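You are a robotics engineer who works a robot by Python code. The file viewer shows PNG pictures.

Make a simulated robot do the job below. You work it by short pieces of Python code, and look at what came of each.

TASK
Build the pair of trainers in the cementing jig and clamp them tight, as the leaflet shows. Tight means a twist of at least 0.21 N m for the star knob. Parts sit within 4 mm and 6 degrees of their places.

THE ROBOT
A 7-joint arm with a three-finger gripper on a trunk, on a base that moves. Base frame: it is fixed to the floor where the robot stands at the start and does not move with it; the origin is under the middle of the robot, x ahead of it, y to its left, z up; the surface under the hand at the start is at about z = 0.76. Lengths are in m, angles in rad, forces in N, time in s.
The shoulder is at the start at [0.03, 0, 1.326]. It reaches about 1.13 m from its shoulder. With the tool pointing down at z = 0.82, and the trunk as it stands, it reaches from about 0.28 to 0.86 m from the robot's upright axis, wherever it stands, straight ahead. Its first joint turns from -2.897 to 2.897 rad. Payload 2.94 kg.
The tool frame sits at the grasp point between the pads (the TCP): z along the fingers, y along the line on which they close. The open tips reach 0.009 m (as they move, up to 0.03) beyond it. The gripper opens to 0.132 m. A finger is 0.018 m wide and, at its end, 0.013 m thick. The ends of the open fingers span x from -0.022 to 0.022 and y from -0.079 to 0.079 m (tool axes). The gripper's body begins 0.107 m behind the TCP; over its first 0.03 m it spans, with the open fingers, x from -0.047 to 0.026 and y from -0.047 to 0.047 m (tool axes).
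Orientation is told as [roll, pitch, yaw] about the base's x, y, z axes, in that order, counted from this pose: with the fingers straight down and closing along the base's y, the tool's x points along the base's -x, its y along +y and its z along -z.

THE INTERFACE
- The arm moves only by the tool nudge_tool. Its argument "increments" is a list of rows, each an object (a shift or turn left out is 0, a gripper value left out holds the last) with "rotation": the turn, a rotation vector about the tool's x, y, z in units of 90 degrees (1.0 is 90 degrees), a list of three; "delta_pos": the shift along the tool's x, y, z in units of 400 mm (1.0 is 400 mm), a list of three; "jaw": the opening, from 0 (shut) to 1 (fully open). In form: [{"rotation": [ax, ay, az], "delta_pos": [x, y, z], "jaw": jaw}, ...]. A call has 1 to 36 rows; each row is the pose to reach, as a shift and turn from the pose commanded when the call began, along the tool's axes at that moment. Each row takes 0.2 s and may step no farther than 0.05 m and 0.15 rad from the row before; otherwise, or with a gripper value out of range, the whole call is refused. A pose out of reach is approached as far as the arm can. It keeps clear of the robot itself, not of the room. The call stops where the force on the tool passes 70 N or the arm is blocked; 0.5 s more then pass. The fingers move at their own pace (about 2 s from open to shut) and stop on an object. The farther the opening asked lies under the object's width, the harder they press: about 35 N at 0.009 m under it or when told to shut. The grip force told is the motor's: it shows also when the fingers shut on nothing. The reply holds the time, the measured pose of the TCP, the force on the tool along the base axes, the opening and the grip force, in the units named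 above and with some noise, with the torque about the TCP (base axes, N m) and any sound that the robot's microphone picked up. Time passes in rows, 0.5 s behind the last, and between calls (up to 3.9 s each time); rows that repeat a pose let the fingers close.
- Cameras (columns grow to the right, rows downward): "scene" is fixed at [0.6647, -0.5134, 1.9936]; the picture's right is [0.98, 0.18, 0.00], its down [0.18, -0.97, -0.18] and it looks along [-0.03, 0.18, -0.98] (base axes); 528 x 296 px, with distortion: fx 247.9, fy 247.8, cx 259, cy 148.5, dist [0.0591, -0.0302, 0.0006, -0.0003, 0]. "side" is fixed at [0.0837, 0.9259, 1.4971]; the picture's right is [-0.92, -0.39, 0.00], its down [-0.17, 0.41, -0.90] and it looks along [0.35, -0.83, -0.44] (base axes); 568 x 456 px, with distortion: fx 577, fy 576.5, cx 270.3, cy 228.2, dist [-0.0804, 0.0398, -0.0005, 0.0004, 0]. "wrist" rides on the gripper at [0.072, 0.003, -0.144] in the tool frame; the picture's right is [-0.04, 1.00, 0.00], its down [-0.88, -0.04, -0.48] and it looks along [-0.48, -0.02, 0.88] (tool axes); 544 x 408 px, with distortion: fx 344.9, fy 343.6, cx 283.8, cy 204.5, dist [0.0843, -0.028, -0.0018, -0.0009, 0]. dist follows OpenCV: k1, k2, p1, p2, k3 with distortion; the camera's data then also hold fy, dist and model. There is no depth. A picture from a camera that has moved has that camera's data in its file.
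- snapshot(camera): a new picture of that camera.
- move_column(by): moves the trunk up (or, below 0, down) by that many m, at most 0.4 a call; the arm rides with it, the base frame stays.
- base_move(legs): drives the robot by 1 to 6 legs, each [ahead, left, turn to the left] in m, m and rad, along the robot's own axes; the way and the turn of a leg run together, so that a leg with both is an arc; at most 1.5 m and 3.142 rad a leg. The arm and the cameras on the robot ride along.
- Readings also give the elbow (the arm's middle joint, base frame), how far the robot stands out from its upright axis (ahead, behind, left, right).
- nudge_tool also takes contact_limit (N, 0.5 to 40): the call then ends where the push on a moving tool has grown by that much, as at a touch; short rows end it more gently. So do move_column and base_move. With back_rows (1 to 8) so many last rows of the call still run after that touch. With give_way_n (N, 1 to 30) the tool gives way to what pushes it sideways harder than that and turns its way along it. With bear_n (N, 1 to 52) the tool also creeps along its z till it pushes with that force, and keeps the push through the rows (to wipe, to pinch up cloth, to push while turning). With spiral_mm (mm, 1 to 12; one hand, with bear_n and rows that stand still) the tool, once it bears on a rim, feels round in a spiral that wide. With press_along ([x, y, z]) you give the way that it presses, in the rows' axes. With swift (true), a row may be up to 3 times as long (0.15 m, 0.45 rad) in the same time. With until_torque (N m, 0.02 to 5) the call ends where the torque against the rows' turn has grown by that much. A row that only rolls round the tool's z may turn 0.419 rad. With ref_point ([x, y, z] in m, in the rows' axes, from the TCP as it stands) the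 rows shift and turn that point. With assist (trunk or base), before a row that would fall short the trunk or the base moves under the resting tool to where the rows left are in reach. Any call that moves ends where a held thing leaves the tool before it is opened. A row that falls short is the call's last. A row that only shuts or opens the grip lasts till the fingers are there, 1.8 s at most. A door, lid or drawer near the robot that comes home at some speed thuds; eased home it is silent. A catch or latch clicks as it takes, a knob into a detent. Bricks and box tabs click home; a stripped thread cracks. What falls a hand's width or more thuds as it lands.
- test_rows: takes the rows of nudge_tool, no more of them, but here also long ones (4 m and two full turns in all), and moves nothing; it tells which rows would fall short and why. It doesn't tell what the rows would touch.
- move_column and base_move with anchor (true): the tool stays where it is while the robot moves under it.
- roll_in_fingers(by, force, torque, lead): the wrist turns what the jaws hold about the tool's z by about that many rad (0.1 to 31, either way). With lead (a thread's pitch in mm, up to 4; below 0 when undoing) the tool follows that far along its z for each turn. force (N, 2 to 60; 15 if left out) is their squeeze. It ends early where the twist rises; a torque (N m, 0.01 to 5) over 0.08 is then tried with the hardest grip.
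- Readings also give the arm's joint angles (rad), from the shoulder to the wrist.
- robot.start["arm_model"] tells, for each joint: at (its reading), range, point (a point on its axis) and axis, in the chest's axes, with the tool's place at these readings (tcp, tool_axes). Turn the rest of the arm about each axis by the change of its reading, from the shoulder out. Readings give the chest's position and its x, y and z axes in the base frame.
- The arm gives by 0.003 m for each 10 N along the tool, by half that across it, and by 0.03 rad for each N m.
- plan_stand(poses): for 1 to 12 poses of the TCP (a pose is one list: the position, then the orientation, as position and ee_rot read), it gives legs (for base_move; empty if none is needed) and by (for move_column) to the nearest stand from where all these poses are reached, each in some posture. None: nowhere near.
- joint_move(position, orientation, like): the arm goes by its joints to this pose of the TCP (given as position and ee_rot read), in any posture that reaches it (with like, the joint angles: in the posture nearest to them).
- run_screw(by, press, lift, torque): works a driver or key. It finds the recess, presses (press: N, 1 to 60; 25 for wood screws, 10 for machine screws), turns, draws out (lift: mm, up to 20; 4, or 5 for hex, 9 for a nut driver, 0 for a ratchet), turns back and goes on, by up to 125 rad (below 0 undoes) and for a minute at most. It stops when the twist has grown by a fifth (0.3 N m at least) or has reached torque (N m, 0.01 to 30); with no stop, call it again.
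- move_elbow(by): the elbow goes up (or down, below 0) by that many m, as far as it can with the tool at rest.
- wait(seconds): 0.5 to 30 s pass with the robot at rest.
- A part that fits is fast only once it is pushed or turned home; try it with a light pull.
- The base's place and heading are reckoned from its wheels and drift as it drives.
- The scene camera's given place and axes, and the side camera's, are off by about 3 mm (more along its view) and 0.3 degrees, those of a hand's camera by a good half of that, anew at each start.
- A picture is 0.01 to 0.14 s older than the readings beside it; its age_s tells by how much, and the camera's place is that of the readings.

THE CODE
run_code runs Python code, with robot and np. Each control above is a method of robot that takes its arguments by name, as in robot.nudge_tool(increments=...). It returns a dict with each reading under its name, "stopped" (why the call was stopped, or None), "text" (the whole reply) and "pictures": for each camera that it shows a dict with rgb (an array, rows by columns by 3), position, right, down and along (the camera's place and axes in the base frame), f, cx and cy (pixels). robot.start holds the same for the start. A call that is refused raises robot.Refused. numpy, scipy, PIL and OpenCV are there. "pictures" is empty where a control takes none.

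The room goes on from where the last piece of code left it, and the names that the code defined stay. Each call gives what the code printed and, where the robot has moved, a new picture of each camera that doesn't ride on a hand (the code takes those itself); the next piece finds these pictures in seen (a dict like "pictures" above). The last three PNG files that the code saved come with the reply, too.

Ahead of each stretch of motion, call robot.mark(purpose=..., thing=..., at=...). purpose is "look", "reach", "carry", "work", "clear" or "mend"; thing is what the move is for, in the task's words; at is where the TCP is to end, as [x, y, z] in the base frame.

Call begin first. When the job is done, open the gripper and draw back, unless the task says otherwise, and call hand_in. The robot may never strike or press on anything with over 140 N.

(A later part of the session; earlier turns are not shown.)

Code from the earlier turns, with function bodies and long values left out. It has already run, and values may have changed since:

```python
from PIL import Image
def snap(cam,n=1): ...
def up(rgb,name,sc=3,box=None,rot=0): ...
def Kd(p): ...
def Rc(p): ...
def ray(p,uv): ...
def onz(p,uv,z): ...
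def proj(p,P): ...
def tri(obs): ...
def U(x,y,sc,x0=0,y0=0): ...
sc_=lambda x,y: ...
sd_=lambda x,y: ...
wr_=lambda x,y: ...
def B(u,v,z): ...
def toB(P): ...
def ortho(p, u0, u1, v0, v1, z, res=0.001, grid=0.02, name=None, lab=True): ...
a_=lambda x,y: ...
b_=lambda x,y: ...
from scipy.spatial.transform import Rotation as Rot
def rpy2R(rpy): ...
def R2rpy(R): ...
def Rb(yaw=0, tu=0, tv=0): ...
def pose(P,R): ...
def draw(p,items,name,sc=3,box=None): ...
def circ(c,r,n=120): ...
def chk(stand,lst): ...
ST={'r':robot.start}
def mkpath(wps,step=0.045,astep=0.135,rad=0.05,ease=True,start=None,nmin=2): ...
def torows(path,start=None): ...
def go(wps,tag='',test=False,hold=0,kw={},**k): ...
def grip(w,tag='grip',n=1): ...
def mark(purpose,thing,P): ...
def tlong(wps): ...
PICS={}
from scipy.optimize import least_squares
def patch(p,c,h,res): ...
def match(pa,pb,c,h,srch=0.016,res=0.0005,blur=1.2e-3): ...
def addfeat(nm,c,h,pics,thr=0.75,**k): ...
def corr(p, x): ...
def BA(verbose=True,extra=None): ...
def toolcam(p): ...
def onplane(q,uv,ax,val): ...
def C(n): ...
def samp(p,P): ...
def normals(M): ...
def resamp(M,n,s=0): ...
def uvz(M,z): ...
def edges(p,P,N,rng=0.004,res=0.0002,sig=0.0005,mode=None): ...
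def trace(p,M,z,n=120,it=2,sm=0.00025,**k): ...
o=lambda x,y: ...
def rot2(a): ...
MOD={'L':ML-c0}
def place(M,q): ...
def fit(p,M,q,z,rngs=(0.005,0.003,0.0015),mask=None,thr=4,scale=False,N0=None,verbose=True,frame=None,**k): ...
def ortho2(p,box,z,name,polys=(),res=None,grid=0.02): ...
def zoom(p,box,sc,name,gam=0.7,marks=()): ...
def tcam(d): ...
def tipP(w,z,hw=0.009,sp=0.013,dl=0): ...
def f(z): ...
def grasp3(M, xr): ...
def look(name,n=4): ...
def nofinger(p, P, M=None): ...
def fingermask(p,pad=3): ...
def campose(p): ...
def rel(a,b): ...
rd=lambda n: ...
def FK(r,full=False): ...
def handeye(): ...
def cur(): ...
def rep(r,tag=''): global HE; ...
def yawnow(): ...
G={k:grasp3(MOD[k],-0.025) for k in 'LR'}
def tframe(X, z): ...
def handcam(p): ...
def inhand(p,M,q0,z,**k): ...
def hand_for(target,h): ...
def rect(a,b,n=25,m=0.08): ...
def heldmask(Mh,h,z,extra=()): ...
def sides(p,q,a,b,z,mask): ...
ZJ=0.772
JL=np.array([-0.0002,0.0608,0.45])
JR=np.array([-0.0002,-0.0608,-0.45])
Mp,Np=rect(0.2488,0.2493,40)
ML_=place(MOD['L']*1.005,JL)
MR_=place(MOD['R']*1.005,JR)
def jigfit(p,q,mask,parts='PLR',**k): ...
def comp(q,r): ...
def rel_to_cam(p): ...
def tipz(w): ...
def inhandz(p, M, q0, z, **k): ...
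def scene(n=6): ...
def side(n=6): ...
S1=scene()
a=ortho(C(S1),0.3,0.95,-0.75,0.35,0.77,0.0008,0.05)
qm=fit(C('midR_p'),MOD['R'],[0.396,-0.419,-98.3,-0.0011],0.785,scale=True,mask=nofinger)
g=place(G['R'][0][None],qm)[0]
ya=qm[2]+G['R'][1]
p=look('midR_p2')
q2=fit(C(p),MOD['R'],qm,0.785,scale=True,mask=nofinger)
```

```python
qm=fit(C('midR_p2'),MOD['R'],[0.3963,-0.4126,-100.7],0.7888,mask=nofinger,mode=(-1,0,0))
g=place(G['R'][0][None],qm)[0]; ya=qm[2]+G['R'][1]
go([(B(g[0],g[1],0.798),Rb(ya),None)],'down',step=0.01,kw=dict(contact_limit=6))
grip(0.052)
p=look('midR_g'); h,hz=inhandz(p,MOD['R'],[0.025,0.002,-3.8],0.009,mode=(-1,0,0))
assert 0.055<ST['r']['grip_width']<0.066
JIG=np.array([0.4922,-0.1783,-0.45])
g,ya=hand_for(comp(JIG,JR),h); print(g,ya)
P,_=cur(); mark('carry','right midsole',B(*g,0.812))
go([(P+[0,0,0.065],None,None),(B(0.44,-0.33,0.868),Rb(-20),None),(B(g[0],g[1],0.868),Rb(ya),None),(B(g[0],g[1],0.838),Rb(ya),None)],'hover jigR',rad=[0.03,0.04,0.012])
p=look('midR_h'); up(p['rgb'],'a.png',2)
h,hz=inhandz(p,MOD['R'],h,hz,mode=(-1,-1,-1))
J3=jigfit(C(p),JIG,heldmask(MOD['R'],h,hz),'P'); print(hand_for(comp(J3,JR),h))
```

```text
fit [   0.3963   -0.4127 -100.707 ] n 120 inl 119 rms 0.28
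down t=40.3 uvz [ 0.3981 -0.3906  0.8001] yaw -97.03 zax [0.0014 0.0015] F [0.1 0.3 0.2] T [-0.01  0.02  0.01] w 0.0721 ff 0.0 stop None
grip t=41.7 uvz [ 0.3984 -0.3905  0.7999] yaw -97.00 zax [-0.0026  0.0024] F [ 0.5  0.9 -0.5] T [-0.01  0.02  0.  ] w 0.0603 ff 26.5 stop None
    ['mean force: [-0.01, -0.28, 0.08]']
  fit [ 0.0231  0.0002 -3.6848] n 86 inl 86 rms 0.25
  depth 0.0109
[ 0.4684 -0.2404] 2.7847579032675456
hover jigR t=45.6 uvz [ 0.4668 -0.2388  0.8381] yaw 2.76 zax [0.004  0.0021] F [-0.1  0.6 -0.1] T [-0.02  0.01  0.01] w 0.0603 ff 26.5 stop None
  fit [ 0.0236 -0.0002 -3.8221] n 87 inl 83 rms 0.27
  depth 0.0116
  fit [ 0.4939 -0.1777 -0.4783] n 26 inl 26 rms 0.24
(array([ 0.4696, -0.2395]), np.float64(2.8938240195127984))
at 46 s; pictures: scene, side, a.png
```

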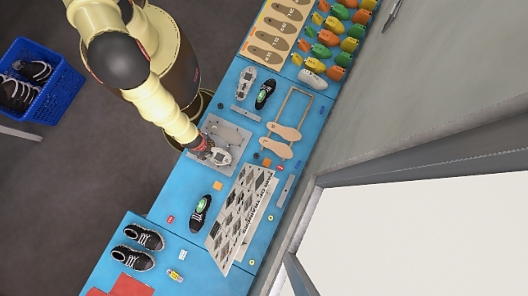

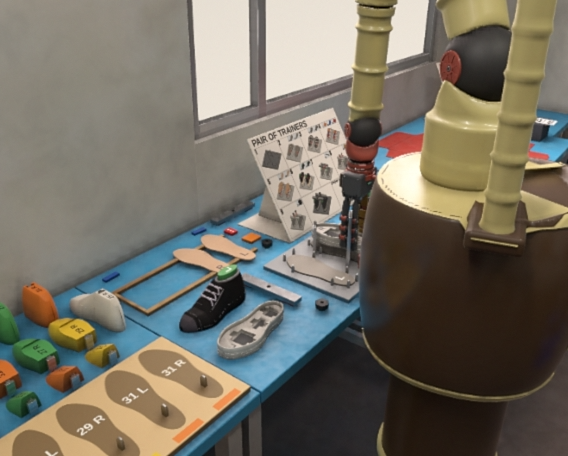

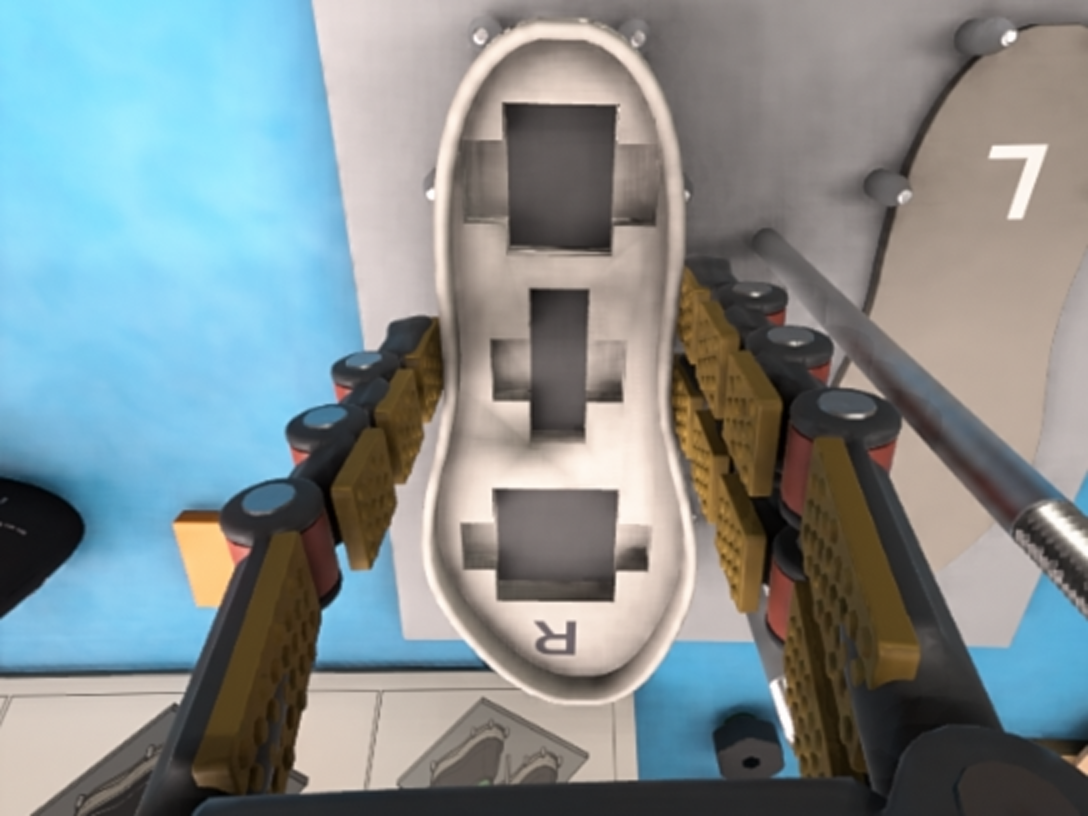

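```python
PIN={ # 2x picture coordinates; key: side + name (h heel, s side, f front, t toe; i inner, o outer)
'jigL_h':dict(Lhi=(495,26),Lho=(651,28),Lso=(695,186),Rhi=(118,9),Rsi=(220,175),Rto=(191,617),Lfo=(687,512)),
'jigL_p':dict(Lhi=(480,27),Lho=(652,32),Lsi=(426,197),Lso=(697,204),Lfi=(408,542),Lfo=(686,550),Rsi=(177,186),Rto=(154,655)),
'jigL_d':dict(Lhi=(468,38),Lho=(661,44),Lsi=(409,227),Lso=(710,235),Lfi=(393,594),Lfo=(696,601),Lti=(465,711),Lto=(586,713),Rsi=(130,215),Rto=(118,713)),
'jigR_p':dict(Rho=(483,44),Rhi=(648,47),Rso=(432,208),Rsi=(694,213),Rfo=(427,544),Rfi=(699,545),Lhi=(1041,47),Lsi=(927,214)),
'jigR_d':dict(Rho=(471,24),Rhi=(665,29),Rso=(414,215),Rsi=(715,221),Rfo=(415,586),Rfi=(713,588),Rto=(521,702),Rti=(641,702),Lsi=(986,221)),
'base1':dict(Rho=(801,110),Rhi=(861,126),Rso=(755,166),Rsi=(855,189),Lhi=(991,155),Lho=(1042,168),Lsi=(938,206),Lso=(1031,228))}
names=['hi','ho','si','so','fi','fo','ti','to']
def jig3(X,J):
    X=np.atleast_2d(X); return uvz(place(X[:,:2],J),X[:,2])
def perturb(p,e):
    q=dict(p); Q_=Rot.from_rotvec(e[3:]).as_matrix(); q['position']=p['tcp']+Q_@(p['position']-p['tcp'])+e[:3]; q['right'],q['down'],q['along']=Rc(p)@Q_.T; return q
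def edgeobs(p,J,mask,parts):
    Ms=[];Ns=[]
    if 'P' in parts: Ms.append(Mp);Ns.append(Np)
    if 'L' in parts: Ms.append(ML_);Ns.append(normals(ML_))
    if 'R' in parts: Ms.append(MR_);Ns.append(normals(MR_))
    M=np.vstack(Ms);N=np.vstack(Ns); J=fit(p,M,J,ZJ,mask=mask,N0=N,verbose=False)
    P=uvz(place(M,J),ZJ); N3=uvz(N@rot2(J[2]).T,0); d,b=edges(p,P,N3,rng=0.0015); ok=(b>4)&mask(p,P)&(abs(d)<0.0009)
    return M[ok],N[ok],proj(p,(P+N3*d[:,None])[ok])
hL=[0.0236,-0.003,-3.38]; hR=[0.0244,-0.0004,-3.92]
EO={n:edgeobs(C(n),JIG,mk,pa) for n,mk,pa in [('jigL_h',heldmask(MOD['L'],hL,0.021),'PR'),('jigL_p',heldmask(MOD['L'],hL,0.021),'PR'),('jigL_d',heldmask(MOD['L'],hL,0.021),'PR'),('jigR_p',heldmask(MOD['R'],hR,0.025),'P'),('jigR_d',heldmask(MOD['R'],hR,0.025),'P'),('base1',heldmask(None,0,0),'PLR')]}
pl=list(PIN); CP={n:C(n) for n in pl}
p0=np.array([[-0.096,0.043],[-0.096,0.081],[-0.06,0.03],[-0.06,0.094],[0.047,0.017],[0.047,0.104],[0.095,0.035],[0.095,0.075]])
def f(z):
    pins=z[:16].reshape(8,2); zh=z[16]; J=z[17:20]; r=[]
    for i,n in enumerate(pl):
        e=z[20+6*i:26+6*i]; r.append(e/np.r_[[0.0008]*3,[0.002]*3]); q=perturb(CP[n],e)
        for k,uv in PIN[n].items():
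            x,y=pins[names.index(k[1:])]; r.append((proj(q,jig3([x,y*(1 if k[0]=='L' else -1),zh],J))-wr_(*uv))/(0.5 if n!='base1' else 1.5))
        M,N,uv=EO[n]; X=(toB(onz(q,uv,ZJ))[:,:2]-J[:2])@rot2(J[2]); r.append(((X-M)*N).sum(1)/0.0008)
    return np.concatenate(r)
so=least_squares(f,np.r_[p0.ravel(),0.795,JIG,np.zeros(6*len(pl))],x_scale=np.r_[[0.001]*19,0.1,[0.001]*(6*len(pl))])
PINS=so.x[:16].reshape(8,2); ZP=so.x[16]; JIG=so.x[17:20]; print(PINS,ZP,JIG,np.abs(so.fun).max()); print(so.x[20:].reshape(-1,6)*1000)
D=resamp(place(MOD['L'],JL),2000); print('pin axis to outline',[round(1000*np.linalg.norm(D-a,axis=1).min(),1) for a in PINS])
def pinloc(p,obs,J0=None,parts=None,mask=None):
    # pose of the jig as seen in this picture (u,v,yaw) and the camera's height error
    J0=JIG if J0 is None else J0; eo=edgeobs(p,J0,mask,parts) if parts else None
    def f(z):
        e=np.r_[0,0,z[3],z[4],z[5],0]; q=perturb(p,e); r=[z[3:]/[0.001,0.002,0.002]]
        for k,uv in obs.items():
            x,y=PINS[names.index(k[1:])]; r.append((proj(q,jig3([x,y*(1 if k[0]=='L' else -1),ZP],z[:3]))-wr_(*uv))/0.5)
        if eo: X=(toB(onz(q,eo[2],ZJ))[:,:2]-z[:2])@rot2(z[2]); r.append(((X-eo[0])*eo[1]).sum(1)/0.0008)
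        return np.concatenate(r)
    s_=least_squares(f,np.r_[J0,0,0,0],x_scale=[0.001,0.001,0.1,0.001,0.001,0.001]); print('  jig',s_.x[:3],'dz,tilt',s_.x[3:],'maxres %.1f'%np.abs(s_.fun).max()); return s_.x[:3]
J3=pinloc(C('midR_h'),dict(Rho=(481,37),Rhi=(638,38),Rso=(430,193),Lhi=(1010,37),Lsi=(904,197)),parts='P',mask=heldmask(MOD['R'],h,hz))
print(hand_for(comp(J3,JR),h),toB(cur()[0]))
```

```text
[[-0.0964  0.0437]
 [-0.0964  0.0811]
 [-0.0604  0.0292]
 [-0.0604  0.0955]
 [ 0.0471  0.0159]
 [ 0.048   0.1046]
 [ 0.0966  0.0346]
 [ 0.0971  0.0737]] 0.7904002216133635 [ 0.4924 -0.1781 -0.4564] 2.2165027233011187
[[-0.1379 -0.3902 -0.2042  2.0805 -2.4685 -1.9668]
 [ 1.3327  0.1716 -0.267   0.7624 -2.1799  0.9306]
 [-1.1281  0.5302 -0.6278  0.2108 -0.2541 -0.3261]
 [ 0.294  -1.3752 -1.48    0.6989 -2.3422  0.5015]
 [ 0.2851  0.0954 -0.8573 -0.377  -2.1575  0.4374]
 [-0.6457  0.9681  0.0966  0.8071  0.2954  1.3351]]
pin axis to outline [np.float64(5.6), np.float64(5.7), np.float64(5.2), np.float64(5.9), np.float64(5.6), np.float64(5.8), np.float64(6.1), np.float64(6.1)]
  jig [ 0.493  -0.1772 -0.5607] dz,tilt [-0.0011  0.0013 -0.0015] maxres 2.1
(array([ 0.4686, -0.239 ]), np.float64(2.8113990312490844)) [ 0.4668 -0.2388  0.8381]
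at 46 s; pictures: none, as the robot has not moved
```

```python
g,ya=hand_for(comp(J3,JR),h)
go([(B(g[0],g[1],0.833),Rb(ya),None),(B(g[0],g[1],0.810),Rb(ya),None)],'set',step=0.005,rad=0.002,kw=dict(contact_limit=4))
p=look('midR_d'); up(p['rgb'],'a.png',2)
h2=inhandz(p,MOD['R'],h,hz,mode=(-1,-1,-1))
```

```text
set t=47.6 uvz [ 0.4677 -0.241   0.8175] yaw 2.71 zax [ 0.0032 -0.0046] F [-0.1 -0.3 -0.3] T [0.   0.03 0.  ] w 0.0603 ff 26.5 stop stopped in row 7: the force on the tool changed by as much as was asked; the commanded pose now lies on the row's line, as far along as the tool got
    ["stopped in row 7: the force on the tool changed by as much as was asked; the commanded pose now lies on the row's line, as far along as the tool got"]
  fit [ 0.0234 -0.0001 -3.7205] n 87 inl 86 rms 0.26
  depth 0.0116
at 48 s; pictures: scene, side, a.png
```

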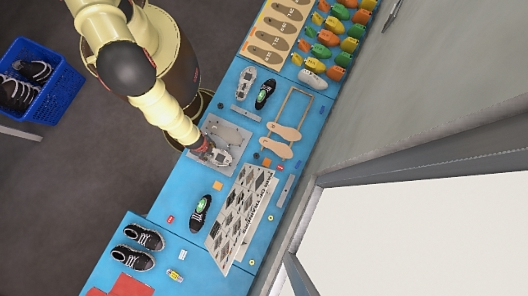

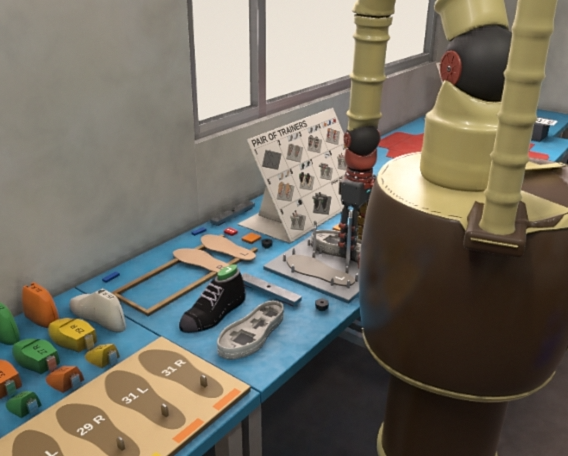

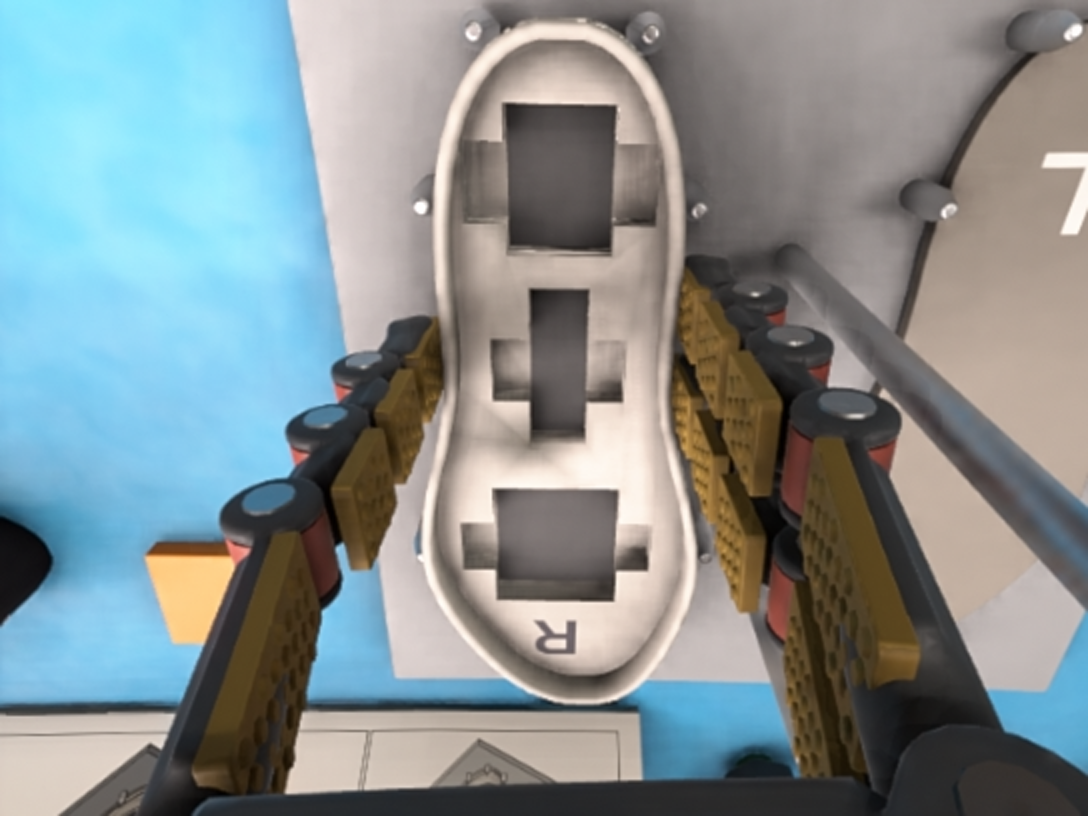

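```python
P,_=cur(); mark('clear','right midsole',P+[0,0,0.15])
grip(0.068,'open')
p=look('midR_o'); h2=inhandz(p,MOD['R'],h,hz,mode=(-1,-1,-1))
S1=scene(); qm=fit(C(S1),MOD['L'],[0.463,0.162,94],0.789,mode=(-1,0,0),sig=0.0015,rngs=(0.008,0.005,0.003),thr=2)
qm[1]+=0.002
g=place(G['L'][0][None],qm)[0]; ya=qm[2]+G['L'][1]; print(g,ya)
mark('reach','left midsole',B(*g,0.799))
go([(P+[0,0,0.16],None,None),(B(0.47,-0.10,0.98),Rb(15),0.072),(B(g[0],g[1],0.92),Rb(ya),None),(B(g[0],g[1],0.83),Rb(ya),None)],'pre midL',rad=[0.02,0.05,0.04])
p=look('midL_p'); up(p['rgb'],'a.png',2)
qm=fit(C(p),MOD['L'],qm,0.7888,mask=nofinger,mode=(-1,0,0),scale='s')
```

```text
open t=48.3 uvz [ 0.4674 -0.2411  0.8179] yaw 2.71 zax [ 0.0022 -0.0044] F [ 0.1 -0.3 -0.4] T [-0.02  0.03  0.  ] w 0.068 ff 0.1 stop None
    ['mean force: [0.08, 0.05, -0.33]']
  fit [ 0.0235 -0.0002 -3.7597] n 117 inl 112 rms 0.27
  depth 0.0121
  fit [ 0.4719  0.1619 99.0445] n 117 inl 79 rms 0.40
[0.4745 0.1389] 101.94446248917156
pre midL t=53.2 uvz [0.4723 0.1425 0.8294] yaw 102.30 zax [-0.0067 -0.0032] F [0.6 0.1 0. ] T [ 0.    0.02 -0.03] w 0.072 ff 0.1 stop None
  fit [ 0.4694  0.1642 95.9869  0.0019] n 120 inl 120 rms 0.27
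at 53 s; pictures: scene, side, a.png
```

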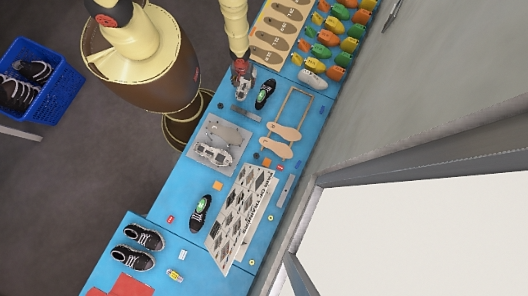

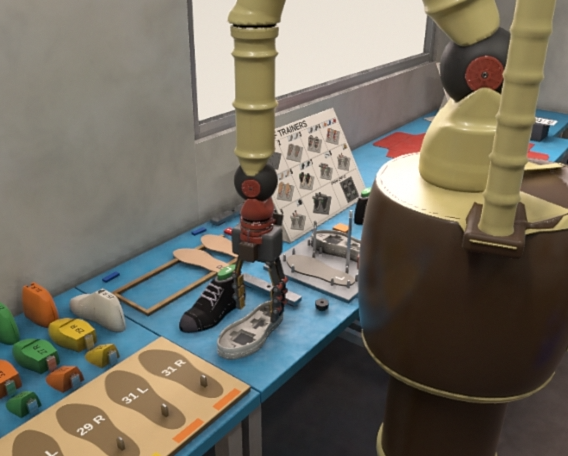

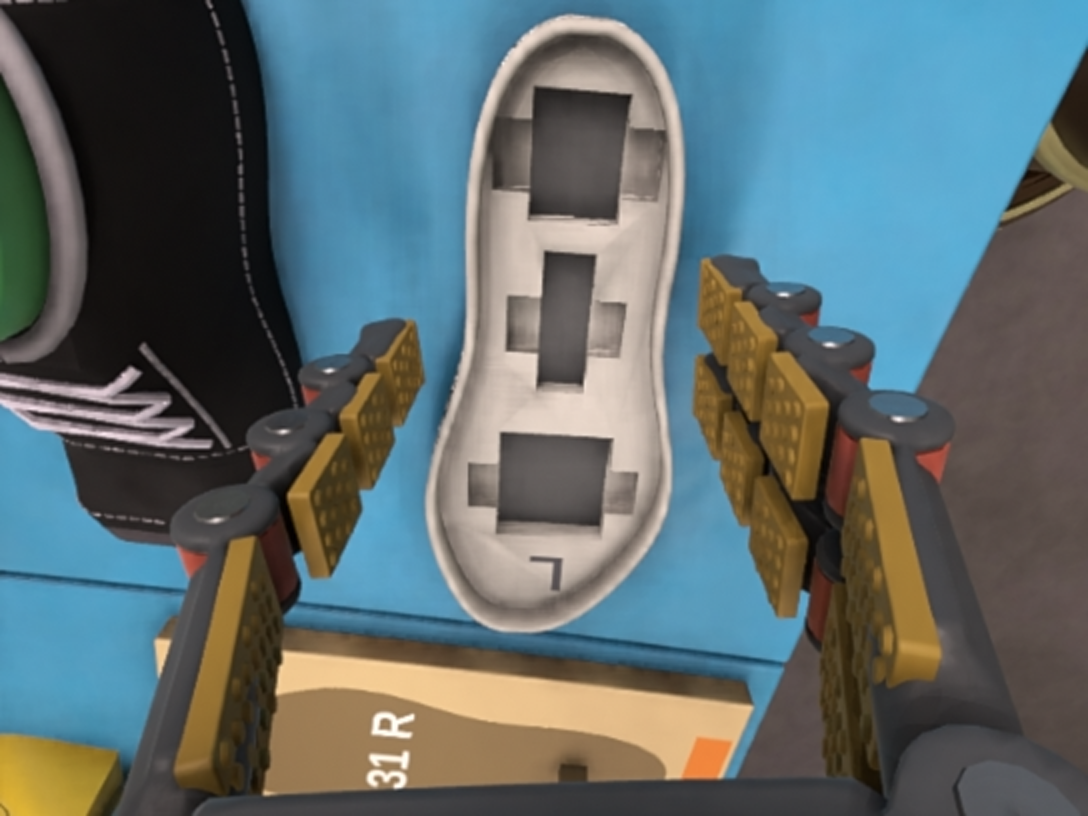

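```python
g=place(G['L'][0][None],qm)[0]; ya=qm[2]+G['L'][1]
go([(B(g[0],g[1],0.821),Rb(ya),None),(B(g[0],g[1],0.799),Rb(ya),None)],'down',step=0.01,rad=0.003,kw=dict(contact_limit=6))
grip(0.052)
p=look('midL_g'); h,hz=inhandz(p,MOD['L'],[0.024,-0.002,-3.0],0.011,mode=(-1,0,0))
assert 0.055<ST['r']['grip_width']<0.066
g,ya=hand_for(comp(JIG,JL),h); print(g,ya)
P,_=cur(); mark('carry','left midsole',B(*g,0.815))
go([(P+[0,0,0.07],None,None),(B(0.45,0.02,0.872),Rb(35),None),(B(g[0],-0.05,0.872),Rb(ya),None),(B(g[0],g[1],0.872),Rb(ya),None),(B(g[0],g[1],0.838),Rb(ya),None)],'hover jigL',rad=[0.03,0.04,0.03,0.012],test=True);
```

```text
down t=55.6 uvz [0.4723 0.1361 0.7985] yaw 98.73 zax [-0.0005 -0.0017] F [-0.3  0.6  0. ] T [-0.    0.01 -0.01] w 0.072 ff 0.0 stop None
grip t=57.0 uvz [0.4714 0.1363 0.7999] yaw 98.71 zax [0.0019 0.0004] F [-0.4 -0.4  3. ] T [-0.07  0.08 -0.04] w 0.0593 ff 20.4 stop None
    ['mean force: [-0.11, 0.3, 0.73]']
  fit [ 0.0263 -0.0029 -2.6222] n 88 inl 85 rms 0.27
  depth 0.0103
[ 0.4662 -0.1156] 2.615792634944065
18 every row is in reach
at 57 s; pictures: scene, side
```

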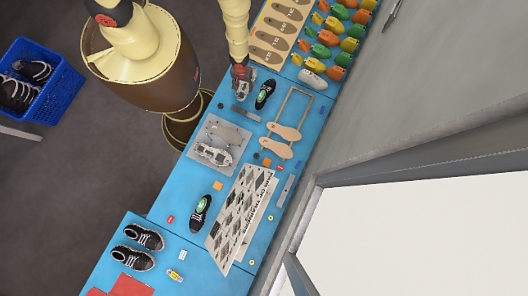

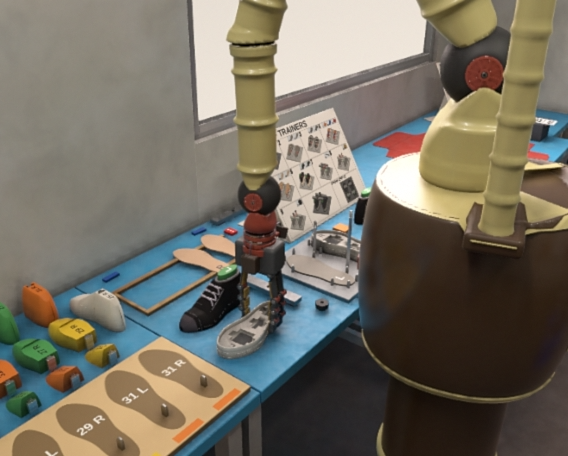

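```python
go([(P+[0,0,0.105],None,None),(B(0.46,0.0,0.91),Rb(25),None),(B(g[0],g[1],0.895),Rb(ya),None),(B(g[0],g[1],0.838),Rb(ya),None)],'hover jigL',rad=[0.04,0.05,0.025])
p=look('midL_h'); up(p['rgb'],'a.png',2)
h,hz=inhandz(p,MOD['L'],h,hz,mode=(-1,-1,-1))
J3=jigfit(C(p),JIG,heldmask(MOD['L'],h,hz),'P'); print(hand_for(comp(J3,JL),h))
```

```text
hover jigL t=61.8 uvz [ 0.4684 -0.1116  0.836 ] yaw 2.84 zax [ 0.0019 -0.0012] F [ 0.3  0.2 -0.7] T [0.01 0.01 0.  ] w 0.0593 ff 20.4 stop None
  fit [ 0.0275 -0.0031 -2.7708] n 89 inl 87 rms 0.25
  depth 0.0112
  fit [ 0.4926 -0.1771 -0.4457] n 25 inl 23 rms 0.16
(array([ 0.4653, -0.1146]), np.float64(2.7751380742920326))
at 62 s; pictures: scene, side, a.png
```

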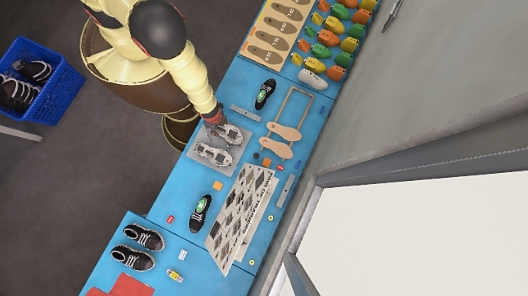

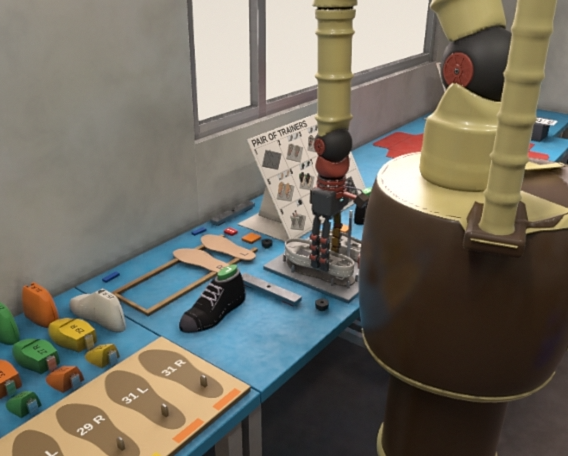

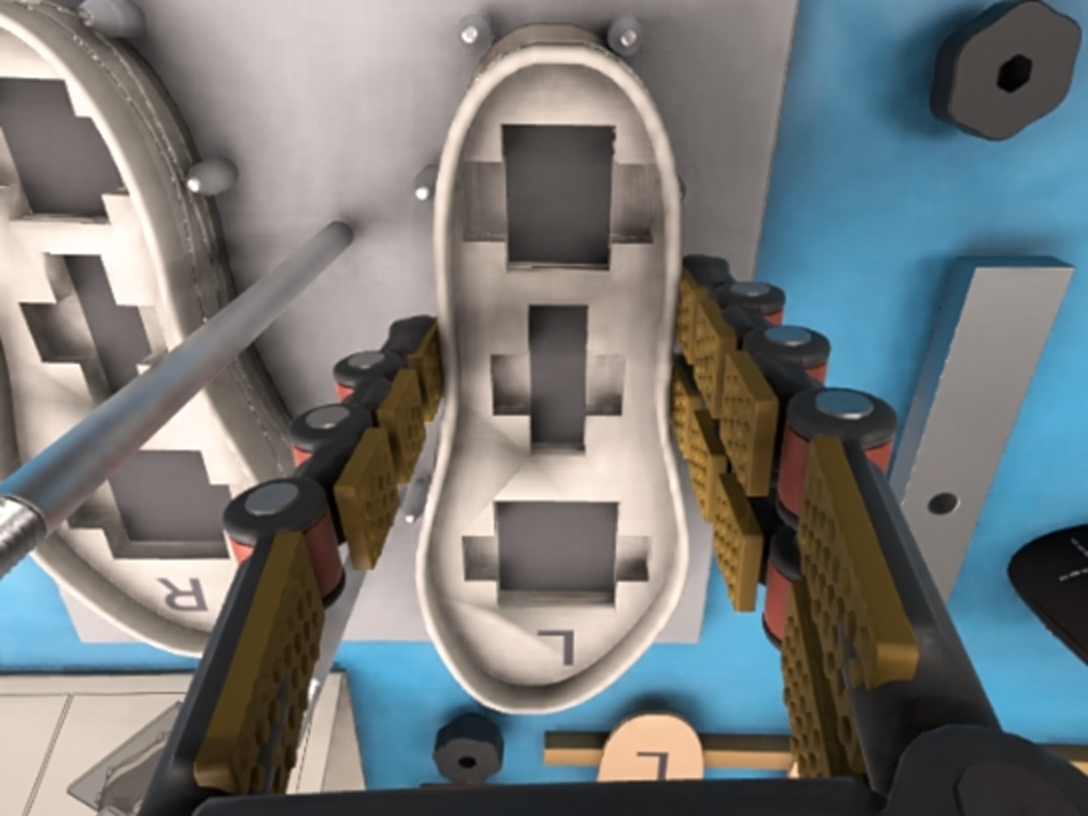

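```python
J3=pinloc(C('midL_h'),dict(Lhi=(470,34),Lho=(629,38),Lsi=(422,192),Lfi=(410,516),Rsi=(194,185)),parts='P',mask=heldmask(MOD['L'],h,hz))
g,ya=hand_for(comp(J3,JL),h); print(g,ya)
go([(B(g[0],g[1],0.833),Rb(ya),None),(B(g[0],g[1],0.810),Rb(ya),None)],'set',step=0.005,rad=0.0015,kw=dict(contact_limit=4))
p=look('midL_d'); up(p['rgb'],'a.png',2)
h2=inhandz(p,MOD['L'],h,hz,mode=(-1,-1,-1))
```

```text
jig [ 0.4928 -0.1772 -0.5393] dz,tilt [ 0.0001 -0.     -0.0006] maxres 1.4
[ 0.4656 -0.1146] 2.681548331269846
set t=63.8 uvz [ 0.4657 -0.1156  0.8172] yaw 2.48 zax [-0.0019 -0.0009] F [ 0.4 -0.3 -0.3] T [ 0.01  0.   -0.02] w 0.0593 ff 20.7 stop stopped in row 8: the force on the tool changed by as much as was asked; the commanded pose now lies on the row's line, as far along as the tool got
    ["stopped in row 8: the force on the tool changed by as much as was asked; the commanded pose now lies on the row's line, as far along as the tool got"]
  fit [ 0.0274 -0.0031 -2.7126] n 89 inl 84 rms 0.22
  depth 0.0110
at 64 s; pictures: scene, side, a.png
```

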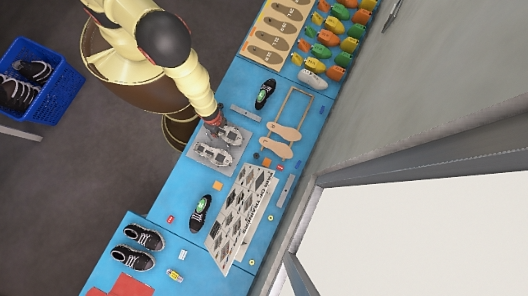

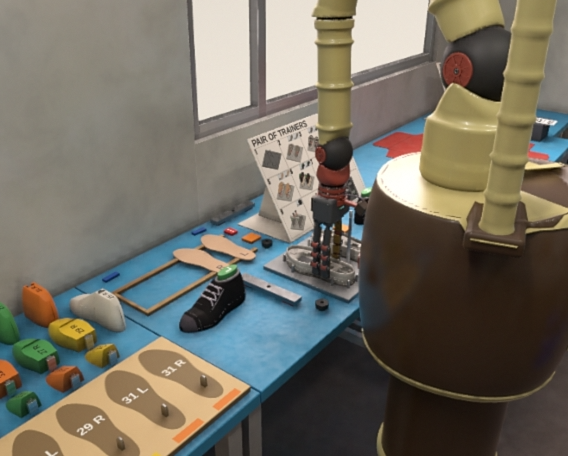

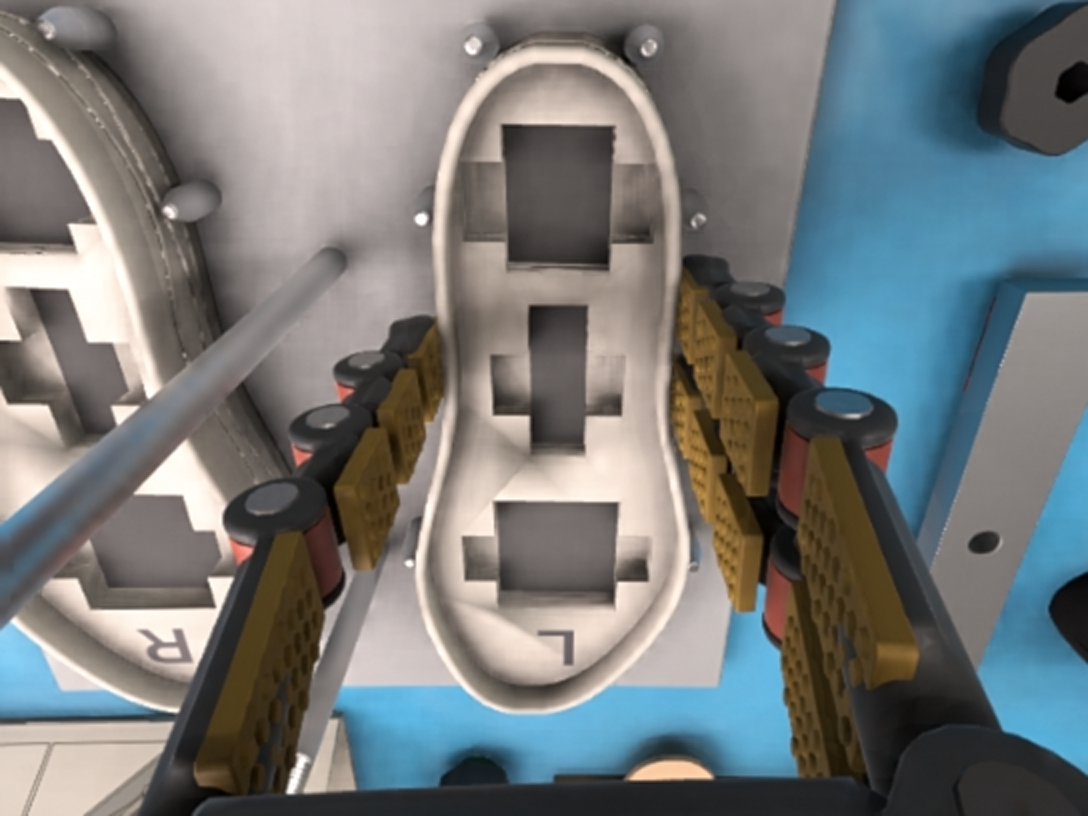

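```python
P,_=cur(); mark('clear','left midsole',P+[0,0,0.12])
grip(0.068,'open')
p=look('midL_o'); h2=inhandz(p,MOD['L'],h,hz,mode=(-1,-1,-1))
zoom(PICS['midL_h'],(0,20,150,320),4,'a.png',1.3)
zoom(PICS['midR_o'],(210,30,350,330),4,'b.png',1.3)
zoom(PICS['midL_o'],(0,20,150,340),4,'c.png',1.3);
```

```text
open t=64.9 uvz [ 0.4656 -0.1154  0.8174] yaw 2.44 zax [-0.0027 -0.0008] F [ 0.5  0.1 -0.2] T [0.04 0.04 0.  ] w 0.0681 ff 0.1 stop None
    ['mean force: [-0.16, -0.02, 0.15]']
  fit [ 0.027  -0.0029 -2.6725] n 120 inl 109 rms 0.27
  depth 0.0111
at 65 s; pictures: scene, side, a.png, b.png, c.png
```

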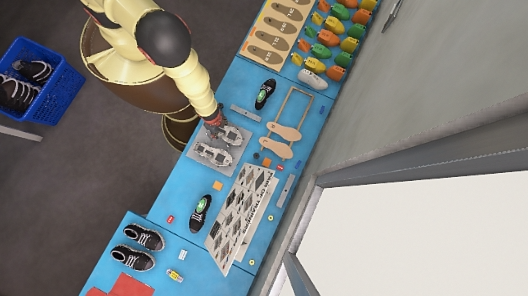

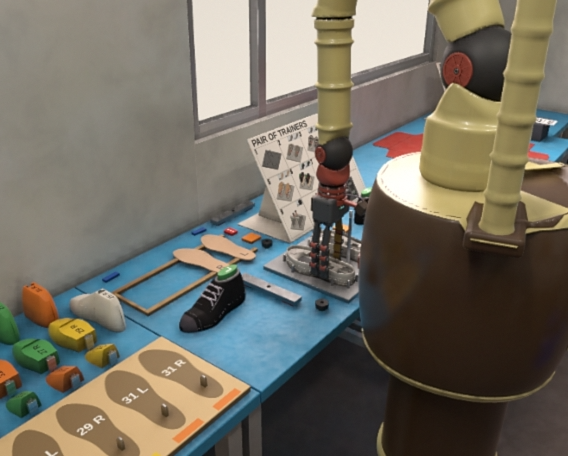

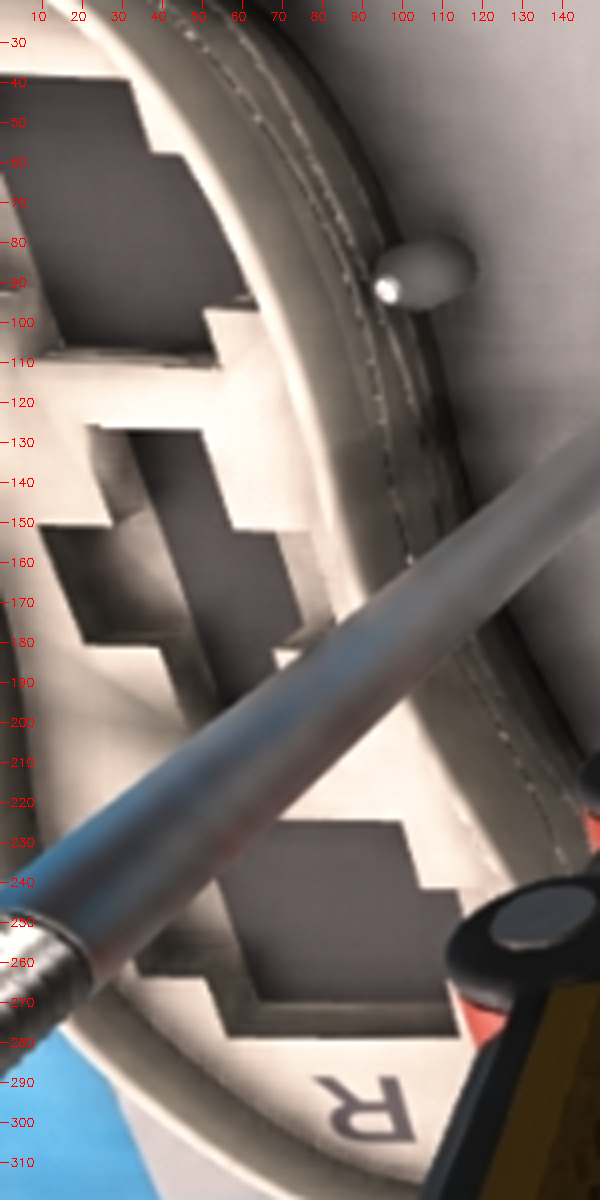

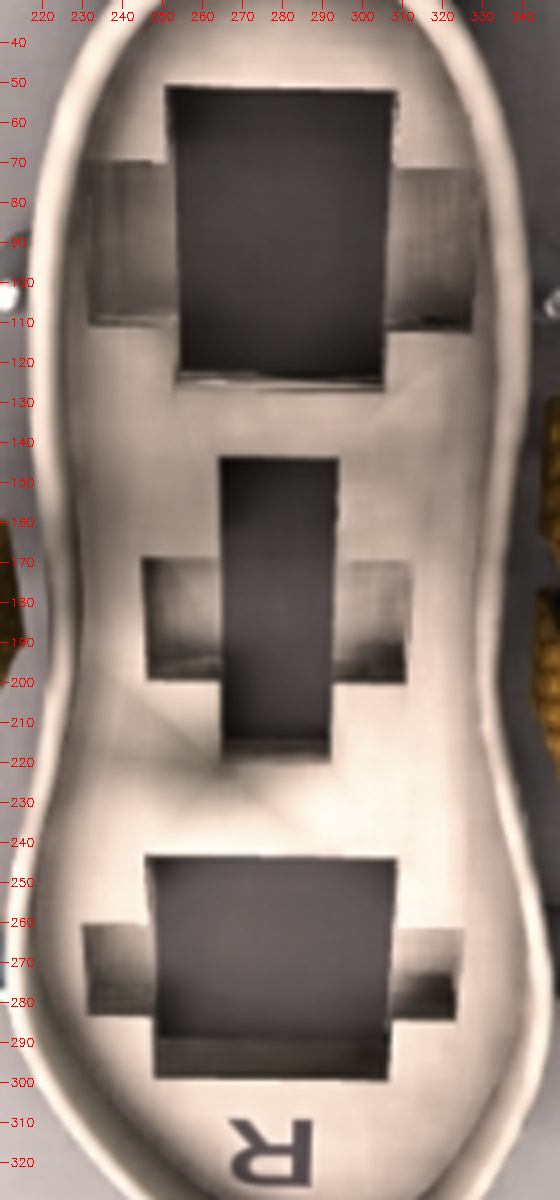

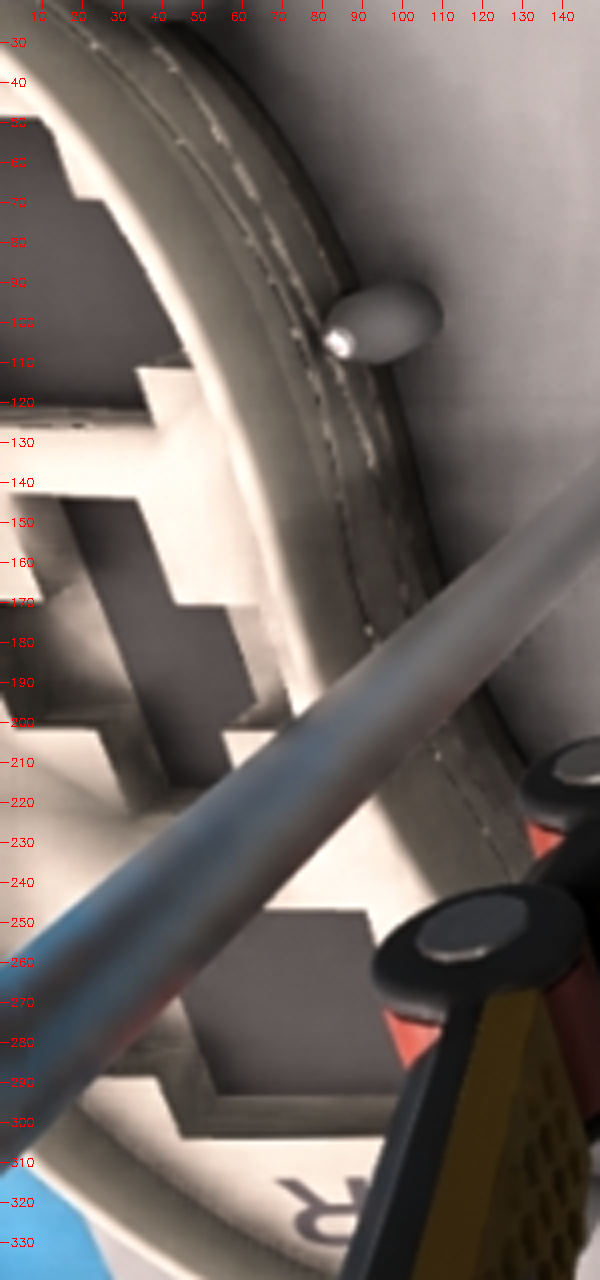

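```python
A_=lambda x,y:U(x,y,4,0,20); B_=lambda x,y:U(x,y,4,210,30)
T={'heel near-in':[('midR_o',B_(398,90)),('midL_h',A_(131,80))],
'heel far-in':[('midR_o',B_(385,391)),('midL_h',A_(220,367)),('midL_o',A_(155,428))],
'heel floor far-out':[('midR_o',B_(181,372)),('midL_h',A_(65,346))],
'shank near-in':[('midR_o',B_(339,458)),('midL_h',A_(203,429)),('midL_o',A_(137,498))],
'shank near-out':[('midR_o',B_(219,457)),('midL_h',A_(88,425))],
'shank notch far-out':[('midR_o',B_(147,680)),('midL_h',A_(84,645))],
'shank floor far-out':[('midR_o',B_(224,741)),('midL_o',A_(172,788))],
'fore near-in':[('midR_o',B_(398,858)),('midL_h',A_(402,822)),('midL_o',A_(367,911))],
'fore far-in':[('midR_o',B_(389,1081)),('midL_h',A_(461,1037))],
'fore far-out':[('midR_o',B_(154,1079)),('midL_h',A_(227,1037)),('midL_o',A_(183,1139))],
'fore floor far-out':[('midR_o',B_(158,1038)),('midL_h',A_(259,1002)),('midL_o',A_(217,1095))]}
for k,v in T.items():
    X,e=tri([(C(n),uv) for n,uv in v]); print(k,toB(X),e)
qR=fit(C('midR_o'),MOD['R'],comp(JIG,JR),0.8055,mask=nofinger,mode=(-1,-1,-1),scale='s')
def inpart(P,q): return (toB(P)[...,:2]-q[:2])@rot2(q[2])
for z in (0.797,0.799):
  for nm,cs in [('heel',[(165,85),(398,90),(385,391),(175,388)]),('shank',[(219,457),(339,458),(331,761),(222,760)]),('fore',[(145,856),(398,858),(389,1081),(154,1079)])]:
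    X=inpart(onz(C('midR_o'),[B_(*c) for c in cs],z),qR); print(z,nm,'c',X.mean(0),'len %.4f wid %.4f'%((X[2,0]+X[3,0]-X[0,0]-X[1,0])/2,(X[1,1]+X[2,1]-X[0,1]-X[3,1])/2),'ang %.2f'%np.degrees(np.arctan2(*((X[2]+X[3]-X[0]-X[1])[::-1]))))
zoom(PICS['jigR_d'],(50,270,130,350),8,'a.png',1.0)
zoom(PICS['midR_p2'],(350,335,415,395),10,'b.png',1.0)
zoom(PICS['outL_d'],(240,335,330,395),10,'c.png',1.0);
```

```text
heel near-in [ 0.4088 -0.2277  0.7928] [0.0, 0.0]
heel far-in [ 0.4413 -0.2279  0.7947] [0.4, 0.8, 0.9]
heel floor far-out [ 0.4425 -0.2537  0.7832] [0.2, 0.2]
shank near-in [ 0.45   -0.2333  0.794 ] [0.4, 0.8, 0.9]
shank near-out [ 0.4509 -0.2486  0.7915] [0.3, 0.3]
shank notch far-out [ 0.4824 -0.2591  0.7932] [0.2, 0.2]
shank floor far-out [ 0.4952 -0.249   0.7871] [0.6, 0.6]
fore near-in [ 0.5119 -0.2233  0.7931] [0.3, 0.6, 0.6]
fore far-in [ 0.5553 -0.2231  0.7935] [0.5, 0.5]
fore far-out [ 0.5543 -0.2609  0.7942] [0.6, 0.7, 0.5]
fore floor far-out [ 0.5543 -0.2612  0.7847] [0.6, 0.7, 0.8]
  fit [ 0.4913 -0.2402 -1.0819  0.0035] n 117 inl 111 rms 0.27
0.797 heel c [-0.0666 -0.0016] len 0.0327 wid 0.0252 ang 0.72
0.797 shank c [-0.0199 -0.0012] len 0.0438 wid 0.0150 ang 0.59
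0.797 fore c [ 0.0398 -0.001 ] len 0.0430 wid 0.0369 ang 0.95
0.799 heel c [-0.067  -0.0016] len 0.0323 wid 0.0249 ang 0.72
0.799 shank c [-0.0209 -0.0012] len 0.0433 wid 0.0148 ang 0.59
0.799 fore c [ 0.0381 -0.001 ] len 0.0424 wid 0.0364 ang 0.95
at 65 s; pictures: a.png, b.png, c.png
```

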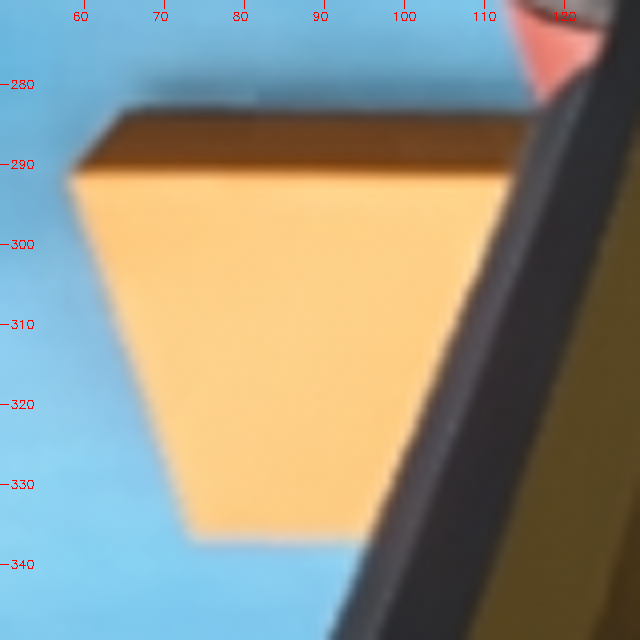

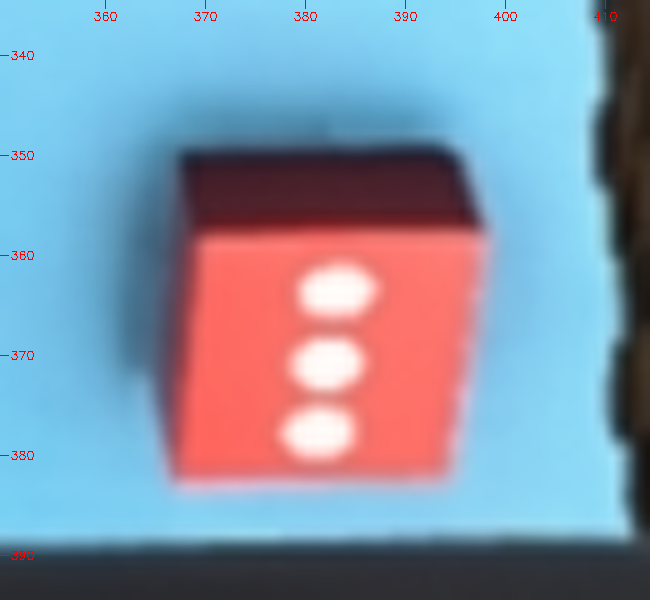

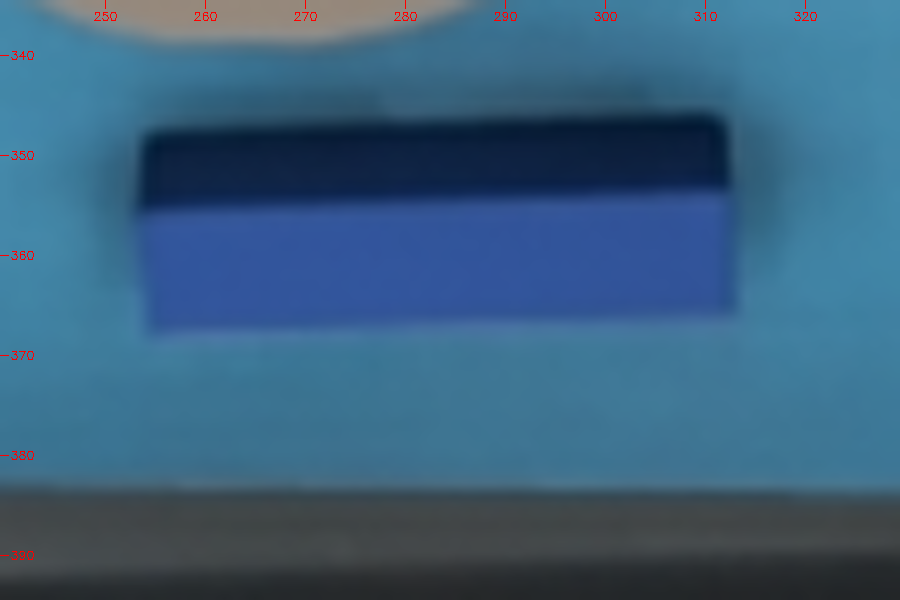

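```python
ZT=0.7615
def height(p,uvb,uvt,zb=ZT):
    Pb=onz(p,uvb,zb); r=ray(p,uvt)[0]; o=p['position']; t=((Pb-o)[:2]@r[:2])/(r[:2]@r[:2]); return (o+r*t)[2]-zb
a_=lambda x,y:U(x,y,8,50,270); b_=lambda x,y:U(x,y,10,350,335); c_=lambda x,y:U(x,y,10,240,335)
print('orange',height(C('jigR_d'),a_(124,108),a_(68,175)))
print('red',height(C('midR_p2'),b_(180,150),b_(195,236)),height(C('midR_p2'),b_(457,146),b_(490,231)))
print('blue',height(C('outL_d'),c_(143,131),c_(136,213)),height(C('outL_d'),c_(724,112),c_(731,191)))
def rectsize(p,cs,z):
    X=toB(onz(p,cs,z))[:,:2]; d=np.roll(X,-1,0)-X; print(X.mean(0),np.linalg.norm(d,axis=1),np.degrees(np.arctan2(d[:,1],d[:,0])))
rectsize(C('midR_p2'),[b_(*c) for c in [(195,236),(490,231),(451,480),(172,486)]],ZT+0.009)
rectsize(C('outL_d'),[c_(*c) for c in [(136,213),(731,191),(738,316),(147,335)]],ZT+0.007)
Mo,No=rect(0.042,0.036,15); qo1=fit(C('base1'),Mo,[0.579,-0.368,0],ZT+0.007,N0=No,scale=True,mode=(1,0,-1))
print(sides(C('base1'),qo1,0.042,0.036,ZT+0.007,lambda p,P:np.ones(len(P),bool)))
print('table back edge',toB(onz(C('outL_d'),c_(450,490),ZT)),toB(onz(C('outR_p'),wr_(500,709),ZT)))
for z in (0.802,0.804,0.806,0.808):
    fit(C('midL_h'),MOD['R'][MOD['R'][:,1]<-0.02],qR[:3],z,N0=normals(MOD['R'])[MOD['R'][:,1]<-0.02],mask=heldmask(None,0,0),mode=(-1,0,0),rngs=(0.003,0.0015))
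ortho2(C('midR_o'),(0.385,0.60,-0.29,-0.19),0.794,'a.png',grid=0.01);
```

```text
orange 0.007986482299643938
red 0.008332241192234302 0.008405599874992342
blue 0.007002971257062951 0.0067782185248331794
[ 0.4513 -0.597 ] [0.0245 0.032  0.0242 0.0322] [ -6.9089 -97.218  173.6648  83.1538]
[0.883  0.2087] [0.0434 0.0136 0.0441 0.0133] [  93.3701    4.7941  -86.9755 -178.1209]
numpy/_core/fromnumeric.py:3860: RuntimeWarning: Mean of empty slice.
  return _methods._mean(a, axis=axis, dtype=dtype,
numpy/_core/_methods.py:144: RuntimeWarning: invalid value encountered in scalar divide
  ret = ret.dtype.type(ret / rcount)
  fit [ 0.579 -0.368  0.     0.   ] n 0 inl 0 rms nan
[(np.float64(0.6005), np.float64(-1.17), 40), (np.float64(-0.3483), np.float64(-1.2), 40), (np.float64(0.5582), np.float64(-1.26), 40), (np.float64(-0.3845), np.float64(-1.56), 40)]
table back edge [0.9188 0.21   0.7615] [0.9213 0.088  0.7615]
  fit [   0.3247   -0.1233 -221.7486] n 0 inl 0 rms nan
  fit [ 0.5067 -0.2443 14.4351] n 13 inl 11 rms 0.19
  fit [   0.3213   -0.181  -157.5534] n 2 inl 2 rms 0.00
  fit [  0.5455  -0.1393 112.0447] n 10 inl 10 rms 0.32
at 65 s; pictures: a.png
```

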